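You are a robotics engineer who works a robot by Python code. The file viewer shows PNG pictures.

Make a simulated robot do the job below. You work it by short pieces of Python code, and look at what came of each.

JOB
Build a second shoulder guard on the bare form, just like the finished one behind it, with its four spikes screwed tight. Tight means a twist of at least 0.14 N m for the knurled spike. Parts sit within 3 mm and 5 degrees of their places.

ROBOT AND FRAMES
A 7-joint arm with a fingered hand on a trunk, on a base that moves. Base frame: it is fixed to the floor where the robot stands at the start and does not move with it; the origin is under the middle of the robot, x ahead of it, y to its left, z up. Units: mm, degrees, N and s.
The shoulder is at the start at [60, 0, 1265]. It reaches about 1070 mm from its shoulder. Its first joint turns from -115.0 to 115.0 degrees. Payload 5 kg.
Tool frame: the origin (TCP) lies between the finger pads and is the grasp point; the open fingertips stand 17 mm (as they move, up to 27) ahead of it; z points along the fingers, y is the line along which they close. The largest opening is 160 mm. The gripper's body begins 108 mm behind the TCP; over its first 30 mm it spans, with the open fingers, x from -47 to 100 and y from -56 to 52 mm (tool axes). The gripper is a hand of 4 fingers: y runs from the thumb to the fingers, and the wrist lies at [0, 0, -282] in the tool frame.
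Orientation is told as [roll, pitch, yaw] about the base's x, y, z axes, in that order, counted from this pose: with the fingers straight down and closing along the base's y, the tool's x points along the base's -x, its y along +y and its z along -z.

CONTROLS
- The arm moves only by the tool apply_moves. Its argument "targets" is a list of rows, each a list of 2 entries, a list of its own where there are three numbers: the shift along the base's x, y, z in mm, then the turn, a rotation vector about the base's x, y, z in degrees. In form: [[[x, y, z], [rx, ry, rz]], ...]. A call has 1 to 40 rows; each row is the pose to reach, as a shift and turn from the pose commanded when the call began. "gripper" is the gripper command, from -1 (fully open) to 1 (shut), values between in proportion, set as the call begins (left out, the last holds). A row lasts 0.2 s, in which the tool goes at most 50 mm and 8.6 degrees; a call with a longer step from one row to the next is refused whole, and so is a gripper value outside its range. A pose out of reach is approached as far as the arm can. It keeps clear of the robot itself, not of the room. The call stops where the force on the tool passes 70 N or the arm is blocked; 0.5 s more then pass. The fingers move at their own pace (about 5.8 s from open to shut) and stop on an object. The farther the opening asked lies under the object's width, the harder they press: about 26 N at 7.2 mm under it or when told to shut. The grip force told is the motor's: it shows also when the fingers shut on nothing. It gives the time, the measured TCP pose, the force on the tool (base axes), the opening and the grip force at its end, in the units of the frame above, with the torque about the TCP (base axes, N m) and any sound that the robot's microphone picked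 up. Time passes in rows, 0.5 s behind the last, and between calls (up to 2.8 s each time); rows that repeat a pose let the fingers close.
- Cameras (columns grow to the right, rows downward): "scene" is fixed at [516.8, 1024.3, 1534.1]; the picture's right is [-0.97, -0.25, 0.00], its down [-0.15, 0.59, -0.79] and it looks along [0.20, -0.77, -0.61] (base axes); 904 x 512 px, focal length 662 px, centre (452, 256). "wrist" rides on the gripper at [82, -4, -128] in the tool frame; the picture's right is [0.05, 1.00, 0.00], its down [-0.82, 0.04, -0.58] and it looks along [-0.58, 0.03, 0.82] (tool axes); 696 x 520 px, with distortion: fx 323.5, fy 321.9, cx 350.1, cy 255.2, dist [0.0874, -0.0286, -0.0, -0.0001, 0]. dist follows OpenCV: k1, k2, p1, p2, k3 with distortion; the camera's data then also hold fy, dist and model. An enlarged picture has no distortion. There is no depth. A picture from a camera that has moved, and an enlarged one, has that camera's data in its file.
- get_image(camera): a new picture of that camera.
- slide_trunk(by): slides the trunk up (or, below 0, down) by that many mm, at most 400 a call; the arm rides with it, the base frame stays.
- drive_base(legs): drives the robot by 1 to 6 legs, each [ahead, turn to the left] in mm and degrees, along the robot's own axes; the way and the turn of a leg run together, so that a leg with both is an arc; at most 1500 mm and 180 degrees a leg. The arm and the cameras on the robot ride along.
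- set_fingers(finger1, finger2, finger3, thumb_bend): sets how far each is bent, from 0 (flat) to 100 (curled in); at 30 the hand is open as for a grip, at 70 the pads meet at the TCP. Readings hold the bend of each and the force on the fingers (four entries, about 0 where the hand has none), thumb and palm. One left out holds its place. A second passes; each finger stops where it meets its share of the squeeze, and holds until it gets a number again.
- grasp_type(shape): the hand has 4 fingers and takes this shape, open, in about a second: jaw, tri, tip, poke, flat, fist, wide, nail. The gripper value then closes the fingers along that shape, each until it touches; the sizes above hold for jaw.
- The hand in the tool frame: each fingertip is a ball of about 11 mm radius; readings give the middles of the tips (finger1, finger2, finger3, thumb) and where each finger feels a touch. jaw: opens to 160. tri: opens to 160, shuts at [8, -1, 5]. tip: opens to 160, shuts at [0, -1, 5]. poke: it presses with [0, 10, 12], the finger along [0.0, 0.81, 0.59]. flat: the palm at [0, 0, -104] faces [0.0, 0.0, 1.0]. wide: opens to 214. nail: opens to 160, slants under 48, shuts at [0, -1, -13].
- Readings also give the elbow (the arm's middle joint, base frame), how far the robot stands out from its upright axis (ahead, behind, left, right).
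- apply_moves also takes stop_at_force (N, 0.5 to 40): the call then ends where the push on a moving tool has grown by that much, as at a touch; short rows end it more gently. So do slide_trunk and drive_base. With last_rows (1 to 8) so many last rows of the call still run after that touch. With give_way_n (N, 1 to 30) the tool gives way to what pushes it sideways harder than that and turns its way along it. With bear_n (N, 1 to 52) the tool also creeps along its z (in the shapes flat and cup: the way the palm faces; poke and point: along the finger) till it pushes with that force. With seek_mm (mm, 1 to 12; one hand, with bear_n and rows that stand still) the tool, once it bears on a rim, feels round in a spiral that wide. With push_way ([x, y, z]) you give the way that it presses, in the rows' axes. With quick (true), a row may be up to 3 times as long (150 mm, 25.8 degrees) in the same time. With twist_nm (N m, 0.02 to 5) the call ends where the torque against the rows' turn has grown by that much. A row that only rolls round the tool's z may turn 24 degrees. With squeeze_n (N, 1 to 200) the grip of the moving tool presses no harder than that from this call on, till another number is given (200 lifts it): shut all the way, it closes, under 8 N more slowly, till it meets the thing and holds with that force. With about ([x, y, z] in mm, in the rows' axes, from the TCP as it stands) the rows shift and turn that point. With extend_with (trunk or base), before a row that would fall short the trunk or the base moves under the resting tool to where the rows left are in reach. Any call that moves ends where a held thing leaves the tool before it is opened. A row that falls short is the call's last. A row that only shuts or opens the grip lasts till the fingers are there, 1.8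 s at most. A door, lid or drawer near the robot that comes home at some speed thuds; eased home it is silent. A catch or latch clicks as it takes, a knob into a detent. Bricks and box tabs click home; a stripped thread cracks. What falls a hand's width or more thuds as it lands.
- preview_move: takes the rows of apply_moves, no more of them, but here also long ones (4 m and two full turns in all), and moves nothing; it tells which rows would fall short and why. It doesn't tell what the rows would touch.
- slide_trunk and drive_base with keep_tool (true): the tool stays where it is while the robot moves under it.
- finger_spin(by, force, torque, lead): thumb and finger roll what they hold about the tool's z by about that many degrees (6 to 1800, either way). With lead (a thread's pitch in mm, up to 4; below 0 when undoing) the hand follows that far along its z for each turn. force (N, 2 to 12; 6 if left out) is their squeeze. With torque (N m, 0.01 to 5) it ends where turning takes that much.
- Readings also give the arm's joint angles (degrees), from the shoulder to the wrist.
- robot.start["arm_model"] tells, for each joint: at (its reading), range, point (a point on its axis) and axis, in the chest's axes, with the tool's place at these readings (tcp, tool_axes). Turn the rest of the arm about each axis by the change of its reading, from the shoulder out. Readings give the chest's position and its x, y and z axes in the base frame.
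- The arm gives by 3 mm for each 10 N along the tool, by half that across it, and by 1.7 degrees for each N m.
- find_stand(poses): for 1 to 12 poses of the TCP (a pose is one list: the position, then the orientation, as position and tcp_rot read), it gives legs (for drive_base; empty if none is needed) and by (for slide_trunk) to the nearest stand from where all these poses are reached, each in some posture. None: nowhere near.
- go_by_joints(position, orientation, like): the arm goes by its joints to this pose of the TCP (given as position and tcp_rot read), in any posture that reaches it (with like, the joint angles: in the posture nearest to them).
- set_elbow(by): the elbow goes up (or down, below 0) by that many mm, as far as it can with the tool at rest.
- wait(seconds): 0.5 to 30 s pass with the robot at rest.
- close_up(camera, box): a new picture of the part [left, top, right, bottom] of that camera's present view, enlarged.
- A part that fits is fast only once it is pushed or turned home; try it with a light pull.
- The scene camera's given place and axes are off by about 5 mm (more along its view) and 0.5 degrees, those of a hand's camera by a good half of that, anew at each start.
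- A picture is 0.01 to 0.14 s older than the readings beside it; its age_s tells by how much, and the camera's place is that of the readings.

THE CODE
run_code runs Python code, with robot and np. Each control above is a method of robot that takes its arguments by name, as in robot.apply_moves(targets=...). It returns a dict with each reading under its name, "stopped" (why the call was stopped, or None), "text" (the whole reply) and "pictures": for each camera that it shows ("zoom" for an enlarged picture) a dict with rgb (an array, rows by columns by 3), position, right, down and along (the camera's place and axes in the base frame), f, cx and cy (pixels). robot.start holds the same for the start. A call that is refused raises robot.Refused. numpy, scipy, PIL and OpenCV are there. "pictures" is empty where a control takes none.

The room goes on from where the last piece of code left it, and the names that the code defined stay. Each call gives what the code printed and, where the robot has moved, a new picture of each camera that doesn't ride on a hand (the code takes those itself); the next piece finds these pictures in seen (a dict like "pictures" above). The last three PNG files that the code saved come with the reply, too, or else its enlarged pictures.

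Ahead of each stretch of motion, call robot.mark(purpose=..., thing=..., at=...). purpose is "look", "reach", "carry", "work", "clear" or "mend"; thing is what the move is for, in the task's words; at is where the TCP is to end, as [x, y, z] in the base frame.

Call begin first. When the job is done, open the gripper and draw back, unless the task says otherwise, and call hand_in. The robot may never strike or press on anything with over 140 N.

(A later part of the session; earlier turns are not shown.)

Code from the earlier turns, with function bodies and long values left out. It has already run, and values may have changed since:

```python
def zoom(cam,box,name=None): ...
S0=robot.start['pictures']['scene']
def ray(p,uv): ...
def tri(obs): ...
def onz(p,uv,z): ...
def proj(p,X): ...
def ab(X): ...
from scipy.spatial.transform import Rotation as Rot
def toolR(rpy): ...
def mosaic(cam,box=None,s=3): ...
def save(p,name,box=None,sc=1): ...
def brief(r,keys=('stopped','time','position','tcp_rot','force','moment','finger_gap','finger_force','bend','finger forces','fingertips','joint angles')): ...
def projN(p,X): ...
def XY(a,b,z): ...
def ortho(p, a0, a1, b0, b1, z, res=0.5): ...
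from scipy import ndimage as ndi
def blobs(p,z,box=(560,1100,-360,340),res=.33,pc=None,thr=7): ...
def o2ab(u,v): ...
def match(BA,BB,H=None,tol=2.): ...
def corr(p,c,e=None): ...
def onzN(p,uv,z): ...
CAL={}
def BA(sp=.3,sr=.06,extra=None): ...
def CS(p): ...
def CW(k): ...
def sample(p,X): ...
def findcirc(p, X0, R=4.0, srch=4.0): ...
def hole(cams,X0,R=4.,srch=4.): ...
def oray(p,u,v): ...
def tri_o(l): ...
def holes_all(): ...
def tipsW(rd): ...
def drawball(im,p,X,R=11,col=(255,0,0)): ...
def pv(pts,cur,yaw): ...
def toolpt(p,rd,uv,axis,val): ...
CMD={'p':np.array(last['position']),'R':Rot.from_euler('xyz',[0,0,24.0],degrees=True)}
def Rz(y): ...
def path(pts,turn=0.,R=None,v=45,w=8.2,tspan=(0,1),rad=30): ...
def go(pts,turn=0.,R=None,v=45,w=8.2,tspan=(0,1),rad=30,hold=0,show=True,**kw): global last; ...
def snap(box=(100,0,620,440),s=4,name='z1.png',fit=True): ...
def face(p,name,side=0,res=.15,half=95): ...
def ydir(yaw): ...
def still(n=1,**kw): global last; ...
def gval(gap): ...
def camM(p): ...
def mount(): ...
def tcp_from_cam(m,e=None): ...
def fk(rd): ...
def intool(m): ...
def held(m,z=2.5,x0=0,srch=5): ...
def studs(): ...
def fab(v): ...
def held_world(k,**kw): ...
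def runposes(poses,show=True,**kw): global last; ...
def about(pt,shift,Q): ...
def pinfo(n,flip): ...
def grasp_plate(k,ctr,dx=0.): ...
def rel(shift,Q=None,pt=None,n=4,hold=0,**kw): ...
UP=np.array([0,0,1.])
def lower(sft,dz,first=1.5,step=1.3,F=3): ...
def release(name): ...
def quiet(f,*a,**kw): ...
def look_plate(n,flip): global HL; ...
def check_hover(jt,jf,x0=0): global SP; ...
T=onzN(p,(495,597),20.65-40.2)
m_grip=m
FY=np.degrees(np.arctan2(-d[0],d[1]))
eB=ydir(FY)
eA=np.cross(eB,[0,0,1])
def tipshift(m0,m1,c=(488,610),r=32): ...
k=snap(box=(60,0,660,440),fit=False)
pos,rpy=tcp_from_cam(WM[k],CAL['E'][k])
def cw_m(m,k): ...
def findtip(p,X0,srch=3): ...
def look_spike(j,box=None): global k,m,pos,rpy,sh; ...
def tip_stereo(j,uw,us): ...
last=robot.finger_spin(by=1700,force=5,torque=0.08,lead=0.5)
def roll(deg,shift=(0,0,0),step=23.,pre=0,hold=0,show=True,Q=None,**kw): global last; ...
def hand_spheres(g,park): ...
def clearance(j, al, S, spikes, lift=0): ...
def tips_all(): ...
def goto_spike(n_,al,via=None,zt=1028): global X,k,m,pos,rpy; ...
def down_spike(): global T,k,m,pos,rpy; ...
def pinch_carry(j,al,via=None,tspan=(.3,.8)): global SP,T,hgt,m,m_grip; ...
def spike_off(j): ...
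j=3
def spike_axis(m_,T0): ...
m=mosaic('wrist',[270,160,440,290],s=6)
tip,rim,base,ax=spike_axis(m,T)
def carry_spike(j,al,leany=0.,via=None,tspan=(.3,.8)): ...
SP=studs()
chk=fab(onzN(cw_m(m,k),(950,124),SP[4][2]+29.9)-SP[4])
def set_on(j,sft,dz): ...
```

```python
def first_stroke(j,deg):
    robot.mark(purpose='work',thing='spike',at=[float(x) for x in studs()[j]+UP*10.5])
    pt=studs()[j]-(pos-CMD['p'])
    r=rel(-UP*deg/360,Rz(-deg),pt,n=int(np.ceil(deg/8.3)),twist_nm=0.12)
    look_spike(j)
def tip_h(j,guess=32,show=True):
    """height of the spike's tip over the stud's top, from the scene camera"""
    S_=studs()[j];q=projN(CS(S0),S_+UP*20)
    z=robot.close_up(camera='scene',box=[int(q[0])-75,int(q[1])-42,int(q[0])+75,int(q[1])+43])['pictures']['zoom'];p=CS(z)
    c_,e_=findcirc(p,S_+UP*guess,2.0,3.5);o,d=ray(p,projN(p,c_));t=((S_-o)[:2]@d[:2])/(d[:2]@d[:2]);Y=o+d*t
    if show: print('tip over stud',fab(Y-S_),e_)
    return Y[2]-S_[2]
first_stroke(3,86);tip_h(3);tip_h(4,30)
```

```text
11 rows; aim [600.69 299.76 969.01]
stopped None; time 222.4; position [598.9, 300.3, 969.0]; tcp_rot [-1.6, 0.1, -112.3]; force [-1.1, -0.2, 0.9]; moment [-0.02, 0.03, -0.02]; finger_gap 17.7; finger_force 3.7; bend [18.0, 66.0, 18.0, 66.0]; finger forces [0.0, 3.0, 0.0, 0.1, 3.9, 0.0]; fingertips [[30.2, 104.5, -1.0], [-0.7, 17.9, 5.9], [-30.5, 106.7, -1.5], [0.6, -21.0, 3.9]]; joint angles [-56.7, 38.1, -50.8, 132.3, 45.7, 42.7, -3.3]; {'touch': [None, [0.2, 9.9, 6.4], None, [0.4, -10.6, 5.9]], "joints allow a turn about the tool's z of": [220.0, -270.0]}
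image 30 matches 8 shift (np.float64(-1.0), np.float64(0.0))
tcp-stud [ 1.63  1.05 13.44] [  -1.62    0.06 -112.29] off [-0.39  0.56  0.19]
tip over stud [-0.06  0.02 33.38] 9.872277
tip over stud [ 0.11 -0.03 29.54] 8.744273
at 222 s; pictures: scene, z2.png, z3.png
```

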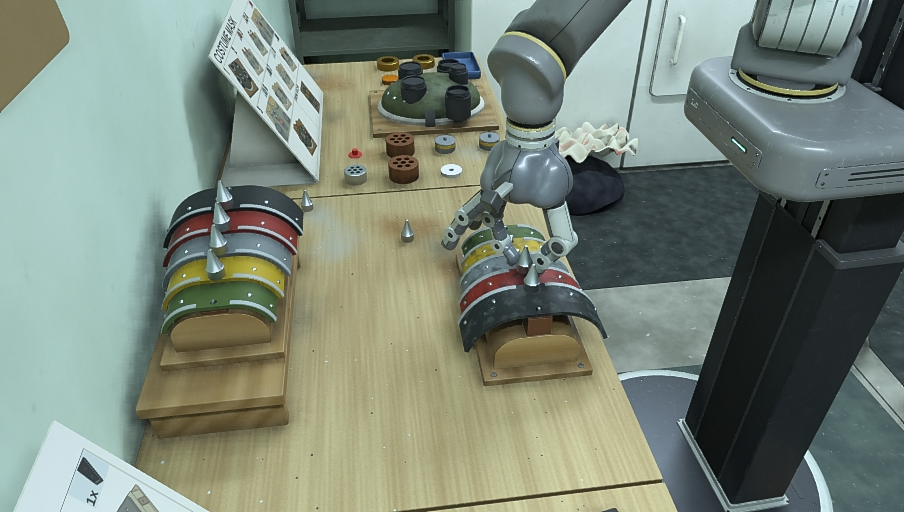

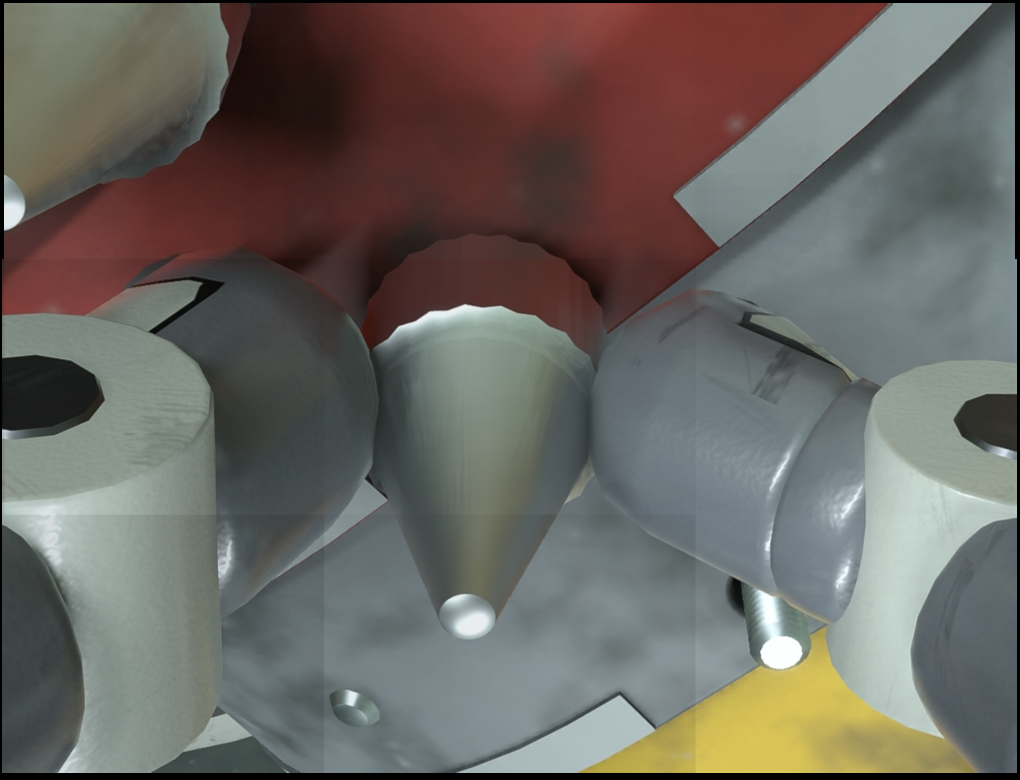

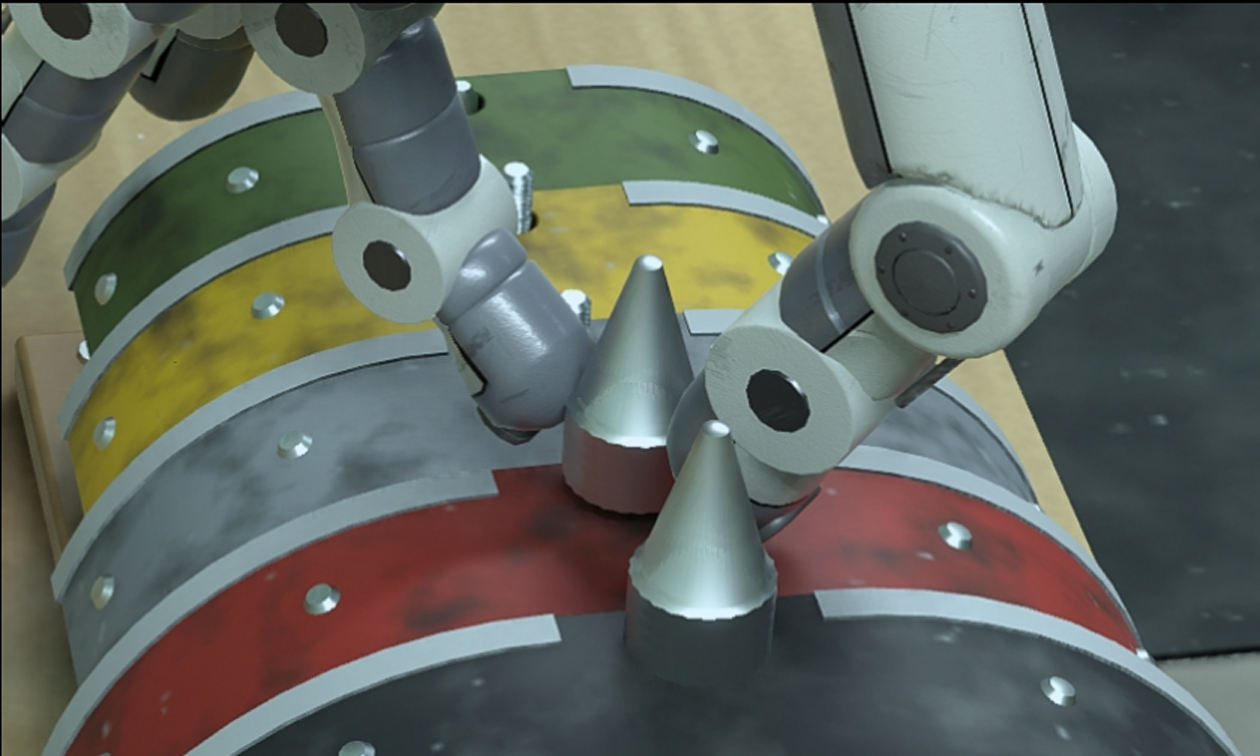

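```python
def ok(r):
    return (not r['stopped']) and np.linalg.norm(r['force'])<7 and r['finger forces'][0]<.5 and r['finger forces'][2]<.5
def back_level(j,al,h):
    off=pos-CMD['p'];tg=studs()[j]+UP*h-off;y0=rpy[2];deg=FY-al-y0;n=int(np.ceil(deg/8.3))
    CMD['R']=Rot.from_euler('xyz',rpy,degrees=True)
    poses=[(CMD['p'],CMD['R'])]*2+[(CMD['p']+(tg-CMD['p'])*t,Rot.from_euler('xyz',[rpy[0]*(1-t),rpy[1]*(1-t),y0+deg*t],degrees=True)) for t in np.arange(1,n+1)/n]
    return runposes(poses,gripper=gval(26),show=False)
def line(tag,r): print(tag,r['time'],r['stopped'],r['position'],r['tcp_rot'],'F',r['force'],'Mz',r['moment'][2],'gap',r['finger_gap'],r['finger forces'],r.get('sound',''))
def stroke(deg,dz=None):
    r=roll(-deg,step=24,pre=2,shift=(0,0,-deg/360 if dz is None else dz),gripper=gval(13),squeeze_n=8,show=False);line('turn',r);return r
def back(deg,dz=0):
    r=roll(deg,step=24,pre=2,shift=(0,0,dz),gripper=gval(26),show=False);line('back',r);return r
j=3;h=tip_h(3)
r=back_level(3,44,h-19.6);line('back',r)
for i in range(3):
    if not ok(r): break
    if i: r=back(94)
    if not ok(r): break
    r=stroke(94);h=tip_h(3,h)
look_spike(3)
```

```text
tip over stud [-0.06  0.02 33.38] 9.868772
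back 226.3 None [599.1, 298.6, 969.4] [0.0, -0.1, -21.8] F [0.2, 0.9, -1.0] Mz 0.01 gap 28.8 [0.0, 0.1, 0.0, 0.0, 0.0, 0.0] 
turn 228.4 None [598.1, 297.4, 967.9] [-0.5, -0.2, -116.1] F [-2.8, 0.1, 0.5] Mz 0.03 gap 18.0 [0.1, 5.3, 0.0, 0.0, 6.8, 0.1] 
tip over stud [-0.01  0.   33.11] 9.90144
back 230.7 None [598.6, 297.5, 968.4] [-0.2, -0.3, -21.3] F [-0.5, 0.7, -0.1] Mz -0.01 gap 27.8 [0.0, 0.0, 0.0, 0.0, 0.0, 0.0] 
turn 232.8 None [598.4, 297.4, 968.0] [-0.2, 0.0, -116.4] F [-3.5, 0.6, 1.7] Mz 0.06 gap 18.0 [0.0, 4.9, 0.1, 0.0, 8.8, 0.0] 
tip over stud [-0.01  0.   32.85] 9.98497
back 235.1 None [598.7, 297.9, 969.2] [-0.1, 0.0, -21.6] F [0.7, 0.0, -0.7] Mz -0.04 gap 29.2 [0.1, 0.0, 0.1, 0.1, 0.1, 0.1] 
turn 237.4 None [598.2, 297.7, 969.6] [-0.3, 0.2, -116.3] F [-0.8, 0.2, -0.1] Mz 0.01 gap 18.9 [0.1, 4.9, 0.0, 0.0, 5.8, 0.0] 
tip over stud [-0.02  0.01 32.66] 10.26409
image 31 matches 7 shift (np.float64(0.0), np.float64(0.0))
tcp-stud [-0.2  -0.59 12.94] [  -0.19    0.27 -116.3 ] off [-0.37 -0.07  0.12]
at 237 s; pictures: scene, z2.png, z3.png
```

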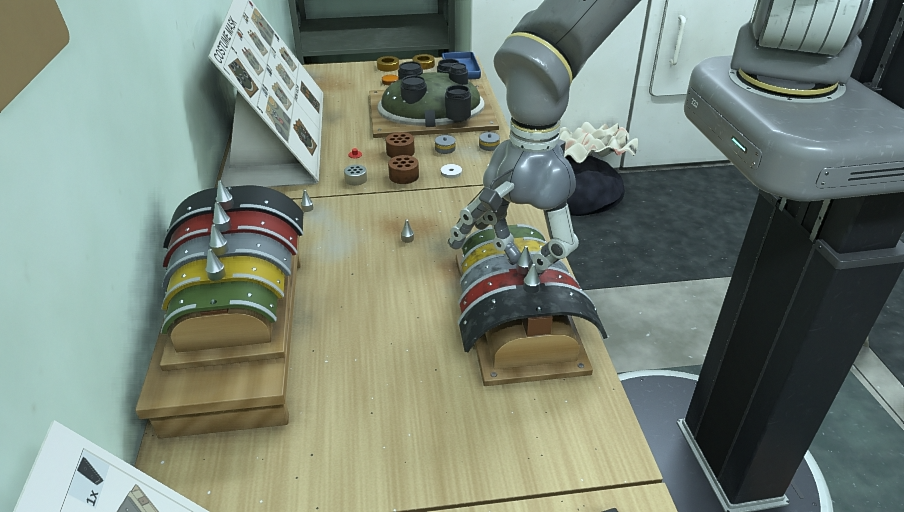

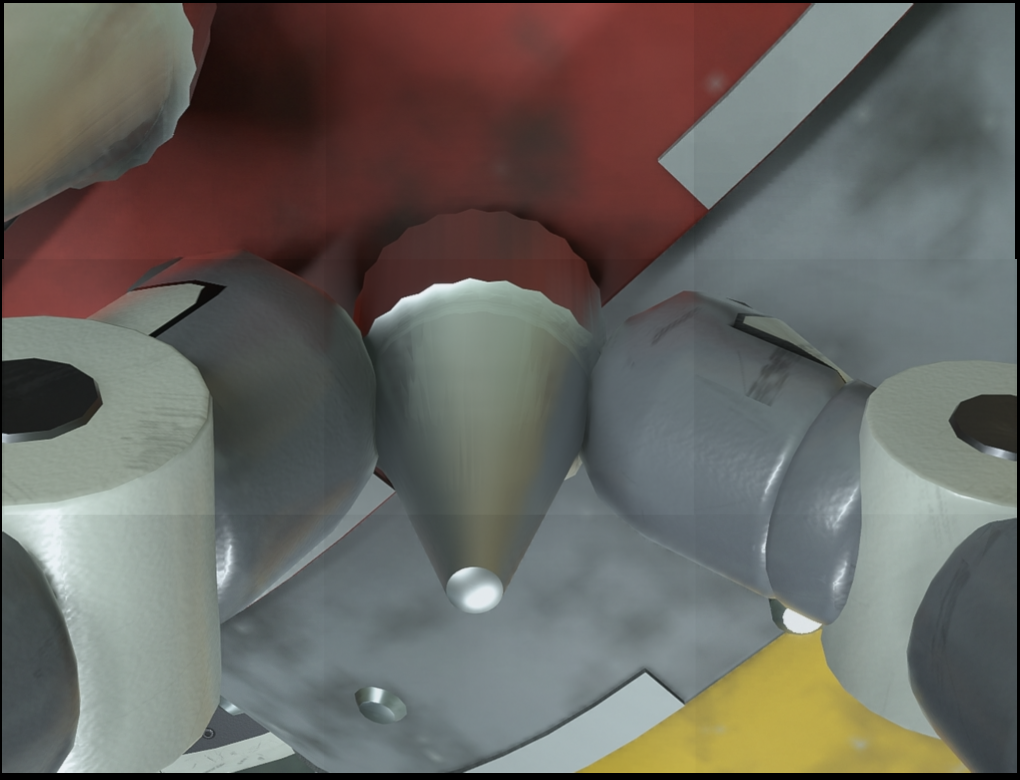

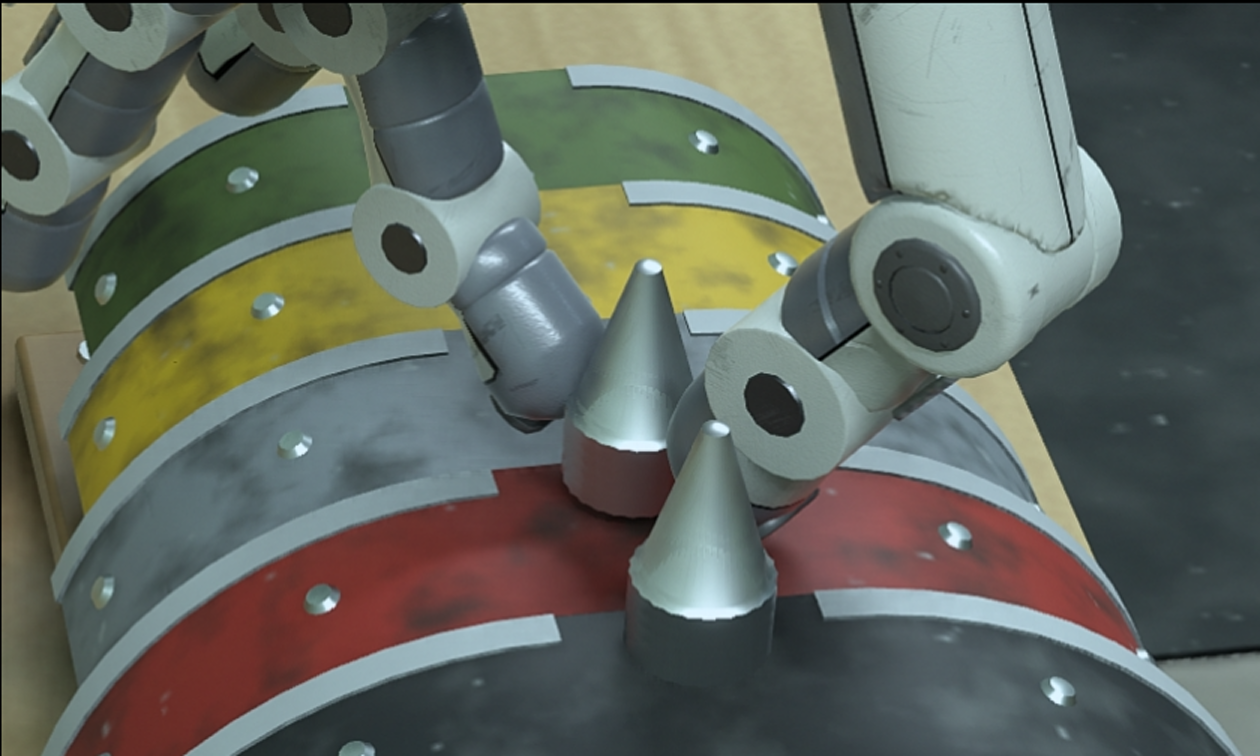

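```python
def back(deg,sft=(0,0,0)):
    r=roll(deg,step=24,pre=2,shift=sft,gripper=gval(26),show=False)
    if not ok(r): line('back',r)
    return r
def rundown(j,h,deg,sft,hend=29.8,nmax=16):
    zt=(pos-studs()[j])[2];slow=0
    for i in range(nmax):
        if h<hend: break
        r=back(deg,sft if i==0 else (0,0,0))
        if not ok(r): break
        dz=max(10.5,h-19.6-deg/360)-zt;dz=float(np.clip(dz,-.35,0));zt+=dz
        r=stroke(deg,dz);h2=tip_h(j,h,show=False);print('   height %.2f'%h2);d_=h-h2;h=h2
        if not ok(r) or r['moment'][2]>.09 or d_<.1: break
    look_spike(j);return h
h=rundown(3,h,94,eA*.3+eB*.6)
```

```text
turn 242.0 None [599.0, 299.3, 967.7] [-0.1, 0.0, -116.6] F [-2.6, -1.6, -0.3] Mz 0.01 gap 18.5 [0.0, 5.1, 0.0, 0.0, 6.5, 0.0] 
   height 32.33
turn 246.4 None [599.2, 298.0, 967.4] [-0.5, -0.2, -116.6] F [-2.2, -0.4, 0.4] Mz 0.03 gap 17.4 [0.0, 5.6, 0.0, 0.0, 7.3, 0.0] 
   height 32.07
turn 251.1 None [598.4, 298.0, 966.8] [-0.2, 0.0, -116.4] F [-0.1, -1.5, -0.4] Mz 0.0 gap 18.8 [0.0, 6.2, 0.1, 0.1, 5.5, 0.0] 
   height 31.84
turn 255.7 None [598.9, 298.0, 967.1] [-0.2, -0.1, -116.4] F [-0.5, -0.5, 0.9] Mz 0.05 gap 19.5 [0.0, 5.9, 0.0, 0.1, 6.3, 0.0] 
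   height 31.61
turn 260.3 None [598.5, 298.1, 967.5] [0.0, 0.0, -116.4] F [-3.2, -0.8, 1.0] Mz 0.04 gap 17.0 [0.0, 4.3, 0.1, 0.0, 7.6, 0.0] 
   height 31.35
turn 264.9 None [597.5, 299.1, 967.3] [-0.3, -0.2, -116.3] F [-1.3, -1.2, 0.4] Mz -0.01 gap 18.1 [0.0, 5.6, 0.1, 0.0, 6.8, 0.1] 
   height 31.08
turn 269.4 None [598.4, 299.2, 966.0] [-0.2, 0.0, -116.3] F [-2.5, -0.7, 0.1] Mz 0.03 gap 16.7 [0.0, 5.8, 0.0, 0.0, 7.0, 0.1] 
   height 30.90
turn 273.8 None [598.4, 299.1, 965.5] [-0.3, -0.1, -116.7] F [-1.6, -1.1, 2.1] Mz 0.01 gap 17.9 [0.1, 6.2, 0.1, 0.0, 6.4, 0.0] 
   height 30.63
turn 278.4 None [598.8, 297.5, 965.2] [0.0, -0.1, -116.3] F [-1.0, -2.3, 1.3] Mz 0.02 gap 18.2 [0.0, 6.6, 0.0, 0.0, 5.8, 0.0] 
   height 30.37
turn 282.9 None [598.1, 298.8, 966.6] [-0.1, -0.1, -116.2] F [-0.8, -2.7, 0.4] Mz 0.05 gap 18.1 [0.0, 7.0, 0.0, 0.0, 6.5, 0.0] 
   height 30.10
turn 287.6 None [598.6, 298.3, 965.4] [-0.3, -0.3, -116.4] F [-0.1, -1.9, -0.1] Mz 0.03 gap 18.8 [0.0, 6.0, 0.0, 0.0, 5.7, 0.1] 
   height 29.84
turn 292.1 None [599.3, 298.4, 965.4] [-0.3, -0.2, -116.1] F [-2.0, -0.1, -0.5] Mz 0.02 gap 18.3 [0.0, 5.4, 0.1, 0.0, 6.4, 0.0] 
   height 29.61
image 32 matches 6 shift (np.float64(1.0), np.float64(0.0))
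tcp-stud [ 0.07 -0.1  10.08] [  -0.27   -0.29 -116.19] off [-0.4  -0.17 -0.39]
at 292 s; pictures: scene, z2.png, z3.png
```

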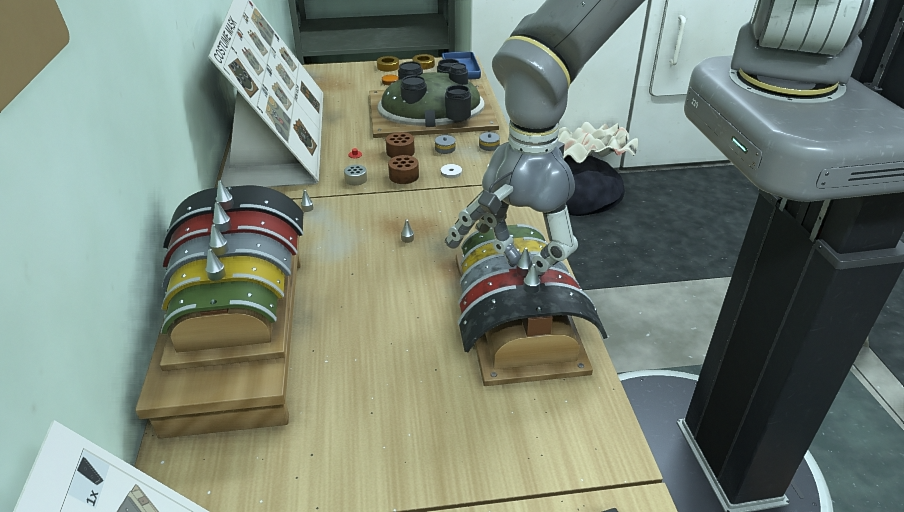

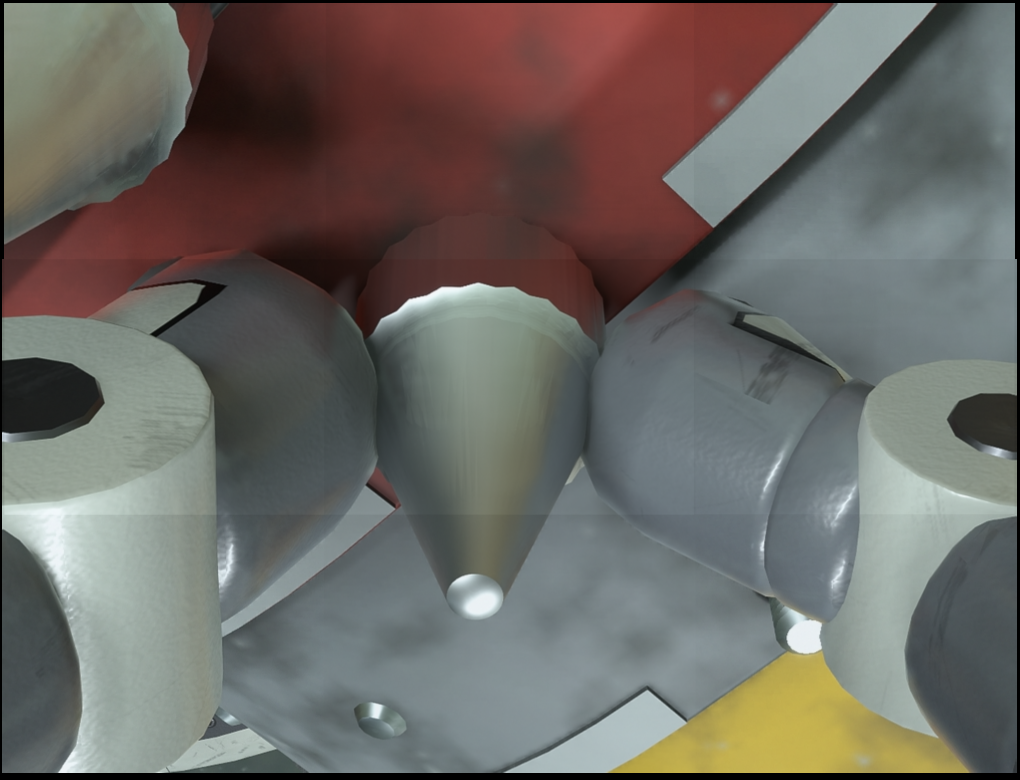

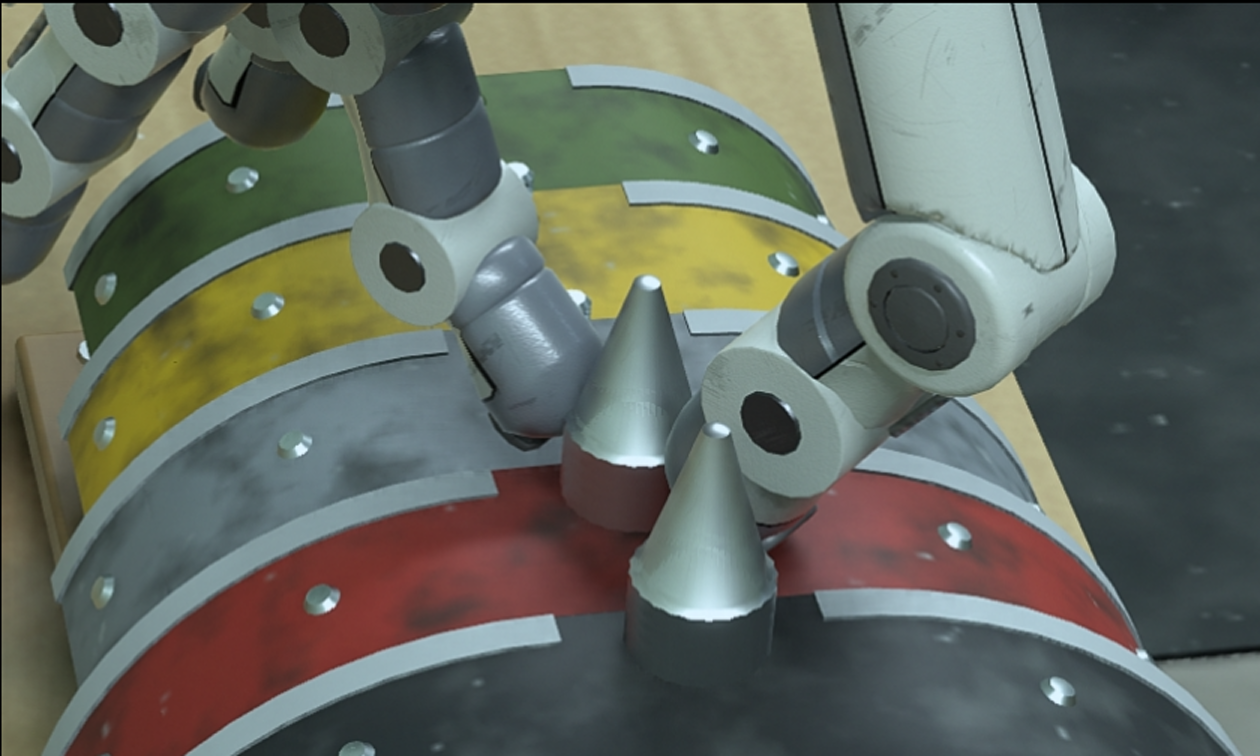

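```python
tip_h(4,30)
def tighten(j,al0,al1=136,sft=(0,0,0),tw=0.2):
    al=FY-last['tcp_rot'][2]
    r=back(al-al0,sft)
    r=still(4,gripper=1,squeeze_n=14)
    if ok(r):
        r=roll(-(al1-al0),step=3,twist_nm=tw)
        print([l for l in r['text'].split('\n') if 'sound' in l or 'heard' in l])
    look_spike(j);tip_h(j,29.6)
tighten(3,60);tip_h(4,30)
```

```text
tip over stud [-0.06  0.02 29.29] 8.44687
stopped None; time 296.5; position [597.7, 298.9, 965.5]; tcp_rot [-0.1, -0.3, -37.8]; force [-0.8, 1.7, 0.0]; moment [0.01, 0.02, 0.04]; finger_gap 17.4; finger_force 14.7; bend [15.0, 67.0, 22.0, 66.0]; finger forces [0.0, 12.1, 0.1, 0.0, 10.7, 0.0]; fingertips [[30.2, 107.1, -0.7], [-0.4, 18.7, 5.7], [-30.4, 100.4, 2.0], [-0.1, -19.8, 2.8]]; joint angles [-43.4, 30.7, -34.0, 133.1, 32.1, 30.3, -59.5]; {'mean force': [-0.13, 0.96, -0.04], 'touch': [None, [-1.0, 10.0, 7.1], None, [0.2, -10.5, 6.9]], "joints allow a turn about the tool's z of": [290.0, -190.0]}
stopped None; time 305.0; position [598.2, 298.4, 966.6]; tcp_rot [-0.3, 0.0, -113.5]; force [0.0, 1.2, 2.6]; moment [0.05, 0.02, 0.15]; finger_gap 16.8; finger_force 13.7; bend [15.0, 66.0, 27.0, 66.0]; finger forces [0.1, 13.4, 0.0, 0.1, 13.0, 0.0]; fingertips [[29.6, 107.8, -0.6], [-0.4, 18.7, 5.7], [-30.2, 94.6, 3.8], [0.9, -20.7, 3.6]]; joint angles [-58.9, 39.4, -52.3, 132.9, 48.2, 42.1, -3.0]; {'touch': [None, [-1.3, 11.1, 6.6], None, [-0.2, -10.6, 7.2]], "joints allow a turn about the tool's z of": [220.0, -270.0]}
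[]
image 33 matches 7 shift (np.float64(0.0), np.float64(0.0))
tcp-stud [ 0.96  0.88 11.05] [  -0.34   -0.01 -113.49] off [0.08 1.08 0.59]
tip over stud [ 0.01 -0.   29.53] 10.215176
tip over stud [-0.01  0.   29.29] 8.744399
at 305 s; pictures: scene, z2.png, z3.png
```

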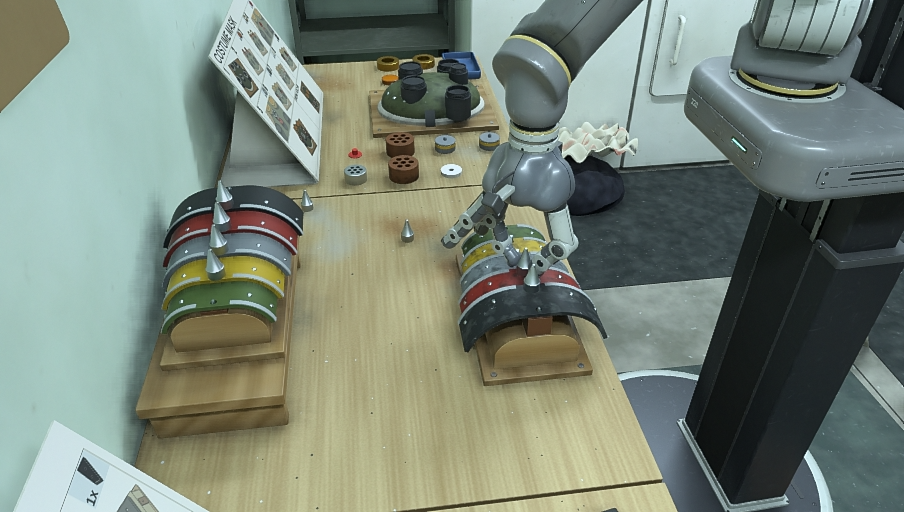

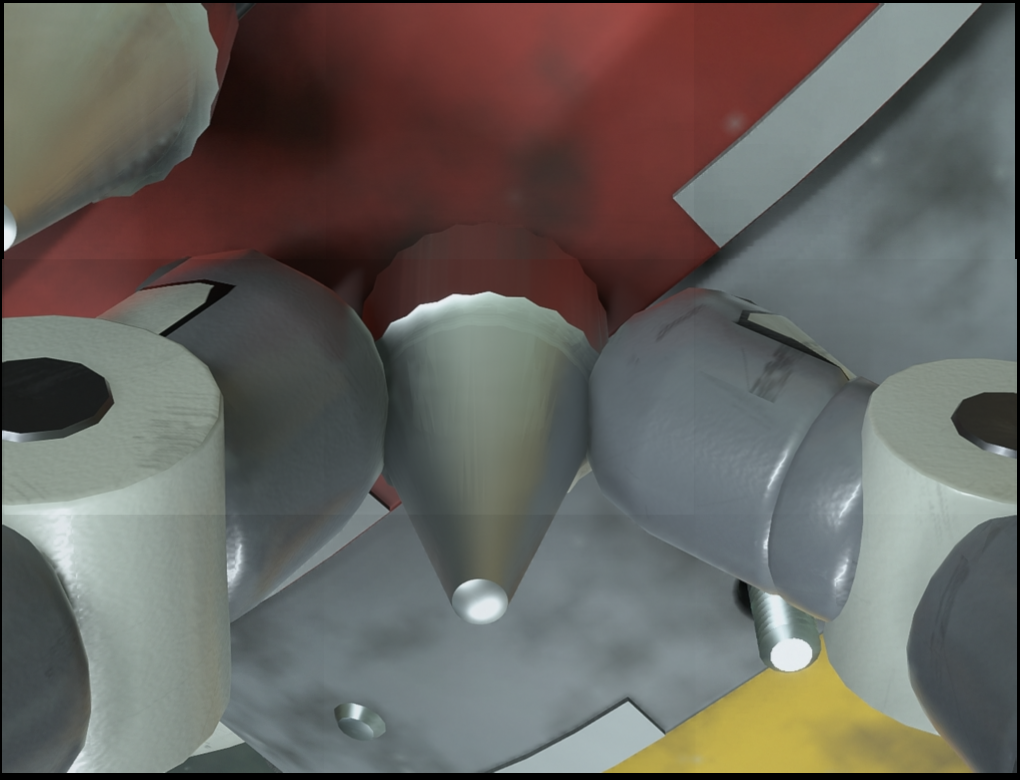

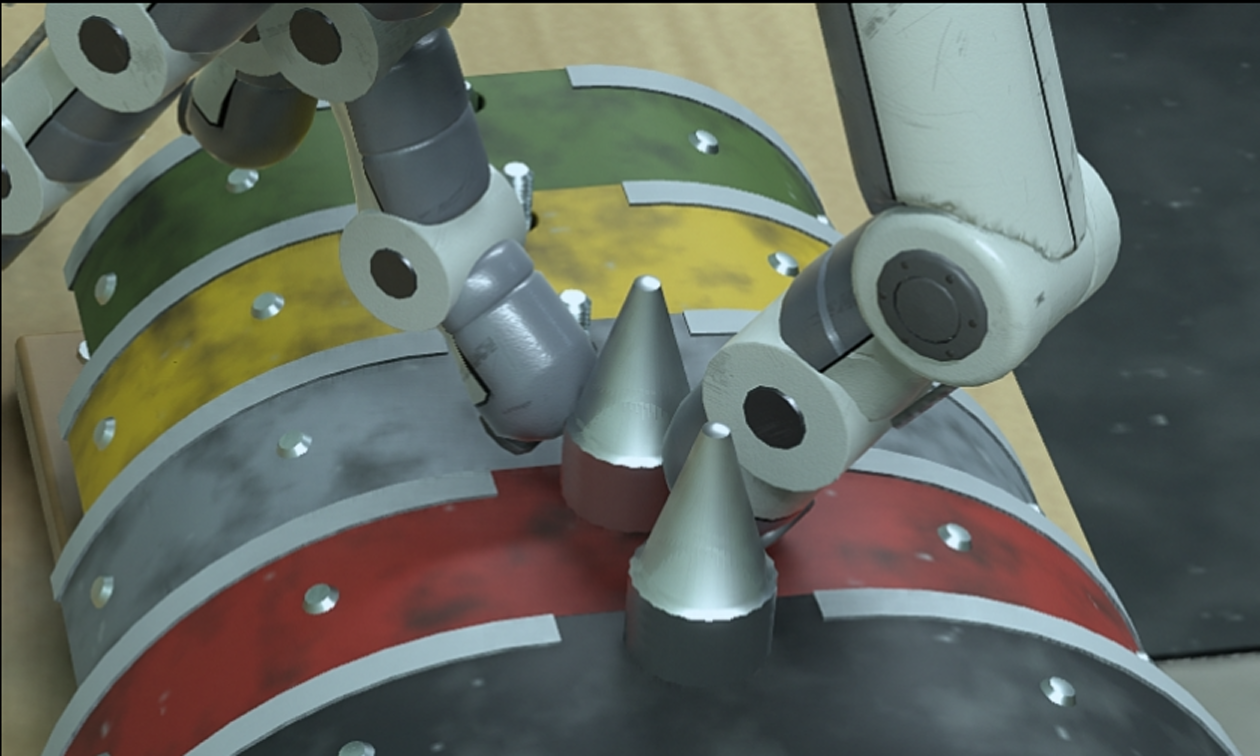

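```python
import os,glob
SP=studs()
def knurl(p,j,h):
    c=SP[j]+UP*(h-27.2);c2,e=findcirc(p,c,10.8,1.0)
    an=np.radians(np.arange(0,360,1.));rr=np.arange(10.2,11.3,.1)
    I=sample(p,c2+rr[None,:,None]*np.stack([np.cos(an),np.sin(an),0*an],1)[:,None,:]).mean(2)
    ins=sample(p,c2+10.0*np.stack([np.cos(an),np.sin(an),0*an],1)[:,None,:]).mean(2)[:,0];out=sample(p,c2+11.6*np.stack([np.cos(an),np.sin(an),0*an],1)[:,None,:]).mean(2)[:,0]
    s=I.mean(1);s=(s-ndi.uniform_filter1d(s,15,mode='wrap'))*np.sign(ndi.uniform_filter1d(ins-out,15,mode='wrap'))
    F=(s*np.exp(24j*an)).sum();return round(float(np.degrees(np.angle(F))/24%15),1),round(float(abs(F))),fab(c2-SP[j])
ims=[]
for kk in (28,29,30,31,32,33):
    p=CW(kk);print(kk,'s4',knurl(p,4,29.5),fab(findcirc(p,SP[4]+UP*29.5,2,1.5)[0]-SP[4]),'s3',knurl(p,3,29.5) if kk>31 else '')
    g=ab(SP[4]);ims.append(ortho(p,g[0]-20,g[0]+20,g[1]-20,g[1]+20,g[2]+2.3,.1))
save(np.vstack([np.hstack(ims[:3]),np.hstack(ims[3:])]),'z1.png')
print(len(glob.glob('*_zoom.png')))
```

```text
28 s4 (13.6, 1394, array([0.26, 0.38, 2.3 ])) [ 0.16  0.26 29.5 ] s3 
29 s4 (13.3, 1151, array([0.15, 0.1 , 2.3 ])) [ 0.08 -0.2  29.5 ] s3 
30 s4 (13.3, 1005, array([0.07, 0.3 , 2.3 ])) [-0.09  0.04 29.5 ] s3 
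31 s4 (13.5, 1054, array([-0.22,  0.25,  2.3 ])) [-0.37  0.15 29.5 ] s3 
32 s4 (13.2, 996, array([-0.24,  0.47,  2.3 ])) [-0.31  0.29 29.5 ] s3 (6.3, 768, array([-0.34,  0.35,  2.3 ]))
33 s4 (13.3, 1140, array([0.13, 0.32, 2.3 ])) [ 0.37  0.12 29.5 ] s3 (6.9, 741, array([0.06, 0.14, 2.3 ]))
0
at 305 s; pictures: z1.png
```

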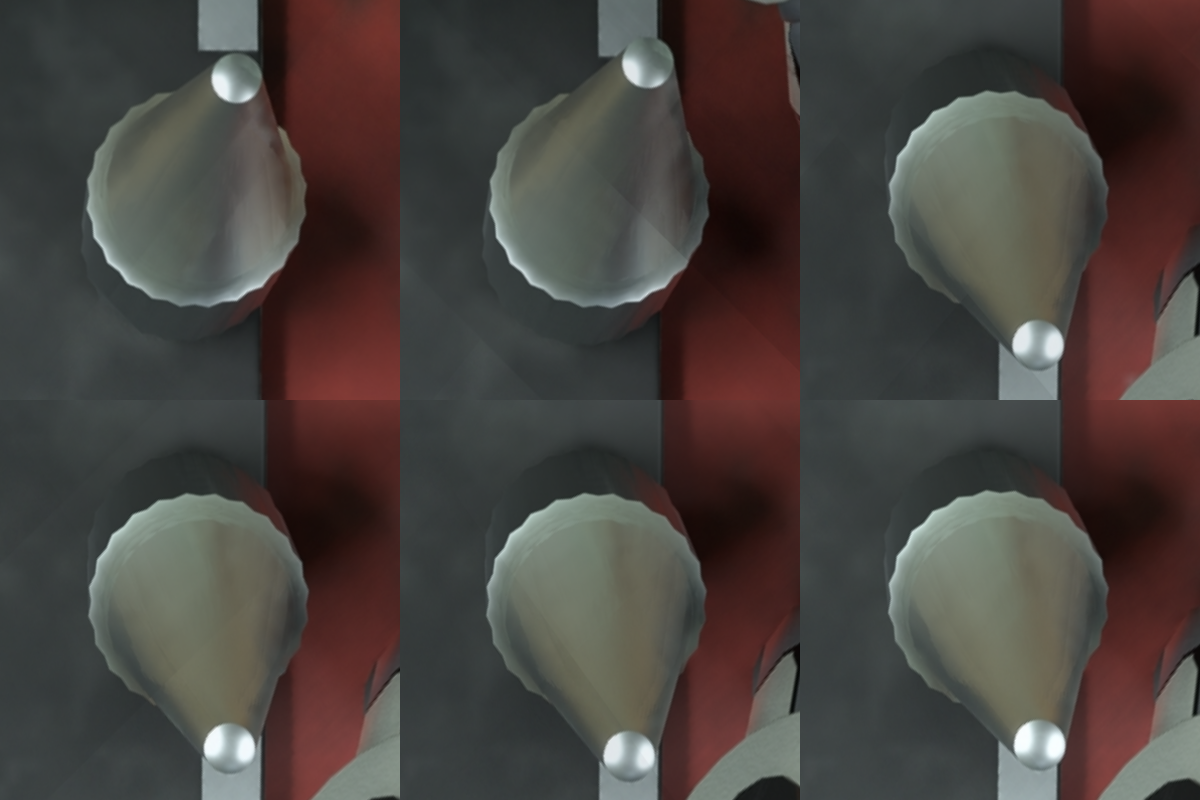

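```python
def tighten(j,al0,al1=132,sft=(0,0,0),tw=0.2,sq=17):
    al=FY-last['tcp_rot'][2]
    r=back(al-al0,sft)
    r=still(5,gripper=1,squeeze_n=sq)
    if ok(r):
        r=roll(-(al1-al0),step=3,twist_nm=tw)
        print([l for l in r['text'].split('\n') if 'sound' in l or 'heard' in l])
    look_spike(j);tip_h(j,29.6);print('knurl',knurl(CW(k),j,29.5))
tighten(3,66,102,sft=-eB*.2-UP*.2)
```

```text
stopped None; time 309.3; position [599.1, 298.4, 964.8]; tcp_rot [0.0, -0.1, -44.2]; force [0.4, 0.6, 0.6]; moment [-0.01, 0.02, -0.02]; finger_gap 17.0; finger_force 16.7; bend [25.0, 67.0, 18.0, 65.0]; finger forces [0.0, 14.5, 0.1, 0.0, 13.7, 0.1]; fingertips [[29.9, 97.2, 3.6], [0.1, 16.2, 6.3], [-30.0, 102.7, 2.3], [-0.2, -20.6, 2.7]]; joint angles [-44.2, 31.3, -35.0, 133.0, 33.5, 30.8, -54.6]; {'mean force': [0.26, 0.1, 0.03], 'touch': [None, [0.6, 8.9, 5.4], None, [-0.6, -10.3, 6.1]], "joints allow a turn about the tool's z of": [290.0, -200.0]}
stopped stopped in row 5: the torque grew by the amount asked; the commanded pose is now the measured one; time 310.8; position [599.2, 298.4, 964.9]; tcp_rot [-0.3, -0.2, -55.5]; force [-1.0, -0.2, 0.0]; moment [-0.02, 0.02, 0.14]; finger_gap 17.0; finger_force 17.4; bend [27.0, 67.0, 18.0, 65.0]; finger forces [0.0, 15.5, 0.0, 0.0, 15.0, 0.0]; fingertips [[30.2, 94.9, 4.8], [0.1, 16.2, 6.3], [-30.0, 102.7, 2.3], [-0.2, -20.6, 2.7]]; joint angles [-46.5, 32.3, -37.6, 132.7, 35.5, 32.4, -45.9]; {'touch': [None, [0.1, 10.4, 6.1], None, [0.8, -11.1, 6.0]], "joints allow a turn about the tool's z of": [270.0, -210.0], 'stopped in row 5': 'the torque grew by the amount asked; the commanded pose is now the measured one'}
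[]
image 34 matches 4 shift (np.float64(0.0), np.float64(0.0))
tcp-stud [0.63 0.49 9.7 ] [ -0.28  -0.25 -55.4 ] off [-0.17  0.76 -0.56]
tip over stud [-0.03  0.01 29.48] 10.275338
knurl (3.0, 627, array([0.09, 0.5 , 2.3 ]))
at 311 s; pictures: scene, z2.png, z3.png
```

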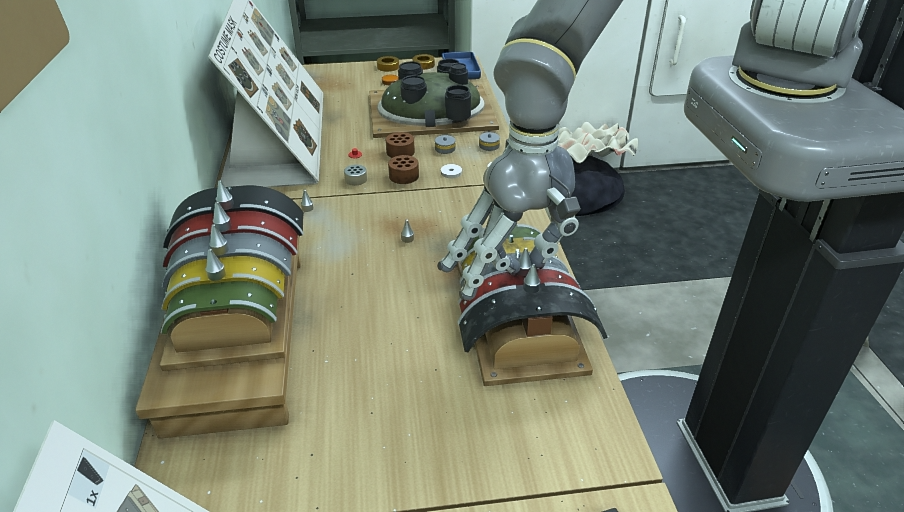

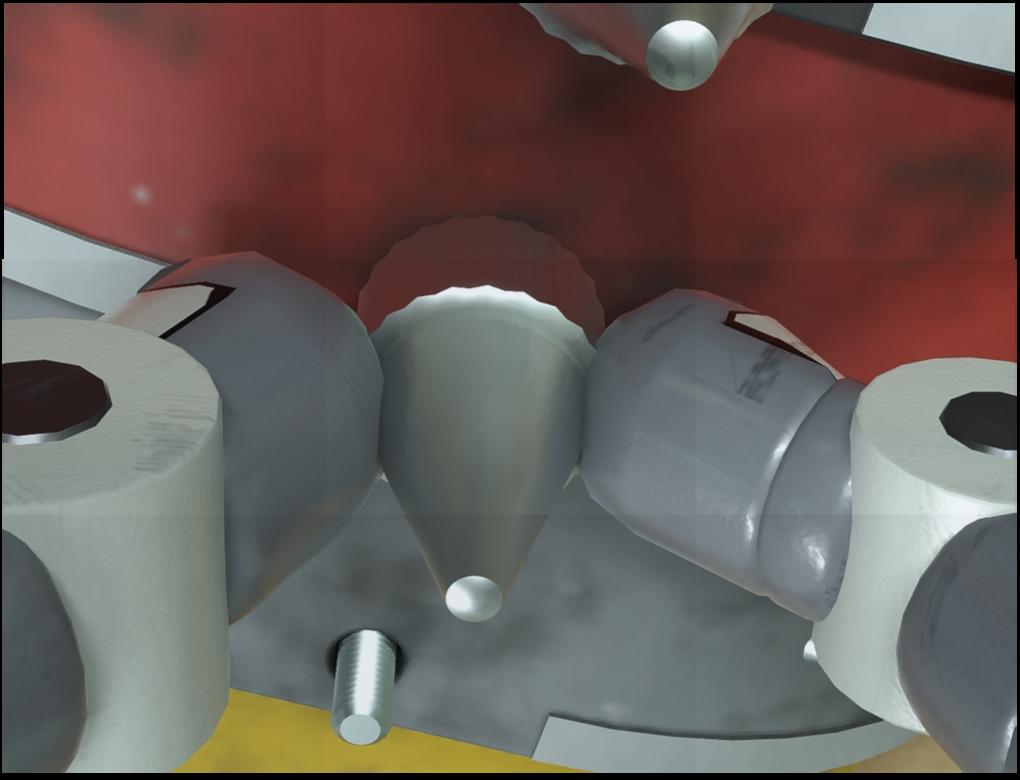

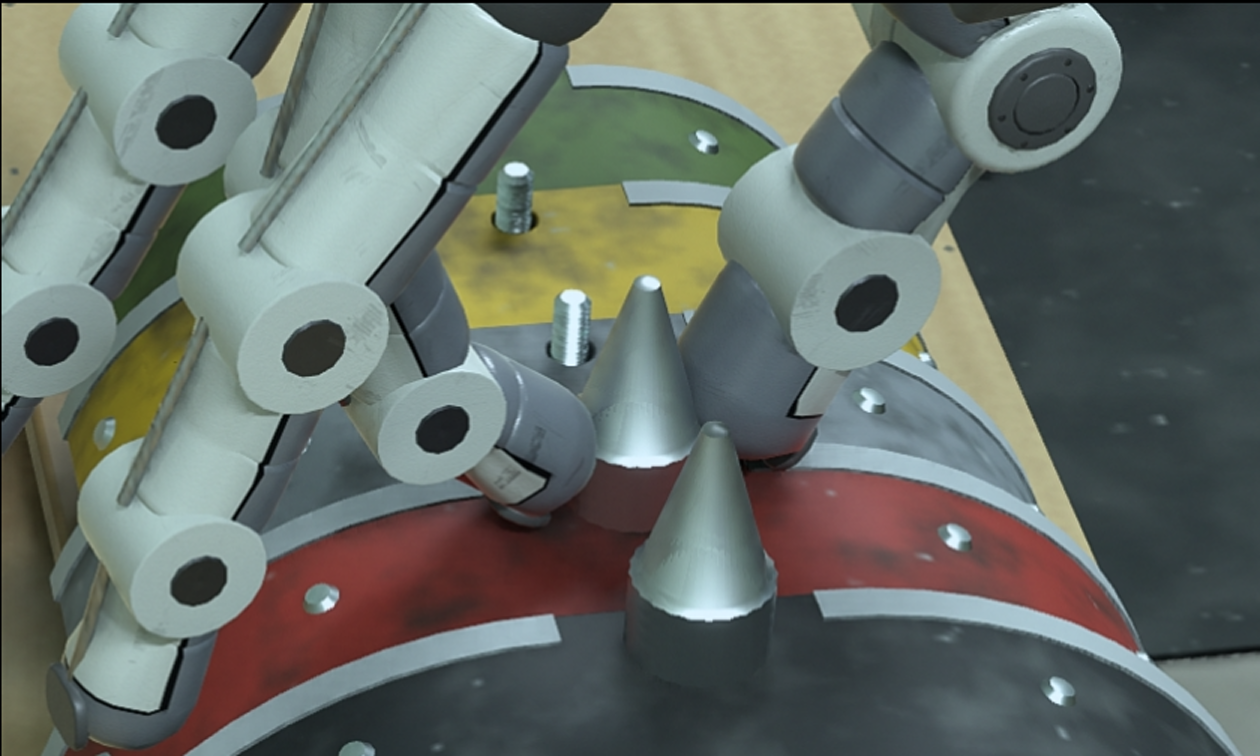

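```python
def top_up(j,nmax=4,goal=.2,st=4):
    for i in range(nmax):
        r=roll(-st,step=2,show=False);line('twist',r);print('  touch',r.get('touch'))
        if r['moment'][2]>=goal or not ok(r): break
    look_spike(j);print('knurl',knurl(CW(k),j,29.5))
top_up(3)
```

```text
twist 311.5 None [599.1, 298.3, 965.0] [-0.3, -0.2, -59.0] F [-0.2, 1.6, -0.1] Mz 0.22 gap 17.2 [0.0, 16.9, 0.0, 0.0, 15.7, 0.0] 
  touch [None, [-1.0, 9.8, 6.0], None, [2.1, -11.2, 6.0]]
image 35 matches 4 shift (np.float64(0.0), np.float64(0.0))
tcp-stud [0.61 0.34 9.77] [ -0.43  -0.18 -58.88] off [-0.13  0.6  -0.44]
knurl (3.4, 688, array([0.22, 0.4 , 2.3 ]))
at 311 s; pictures: scene, z2.png, z3.png
```

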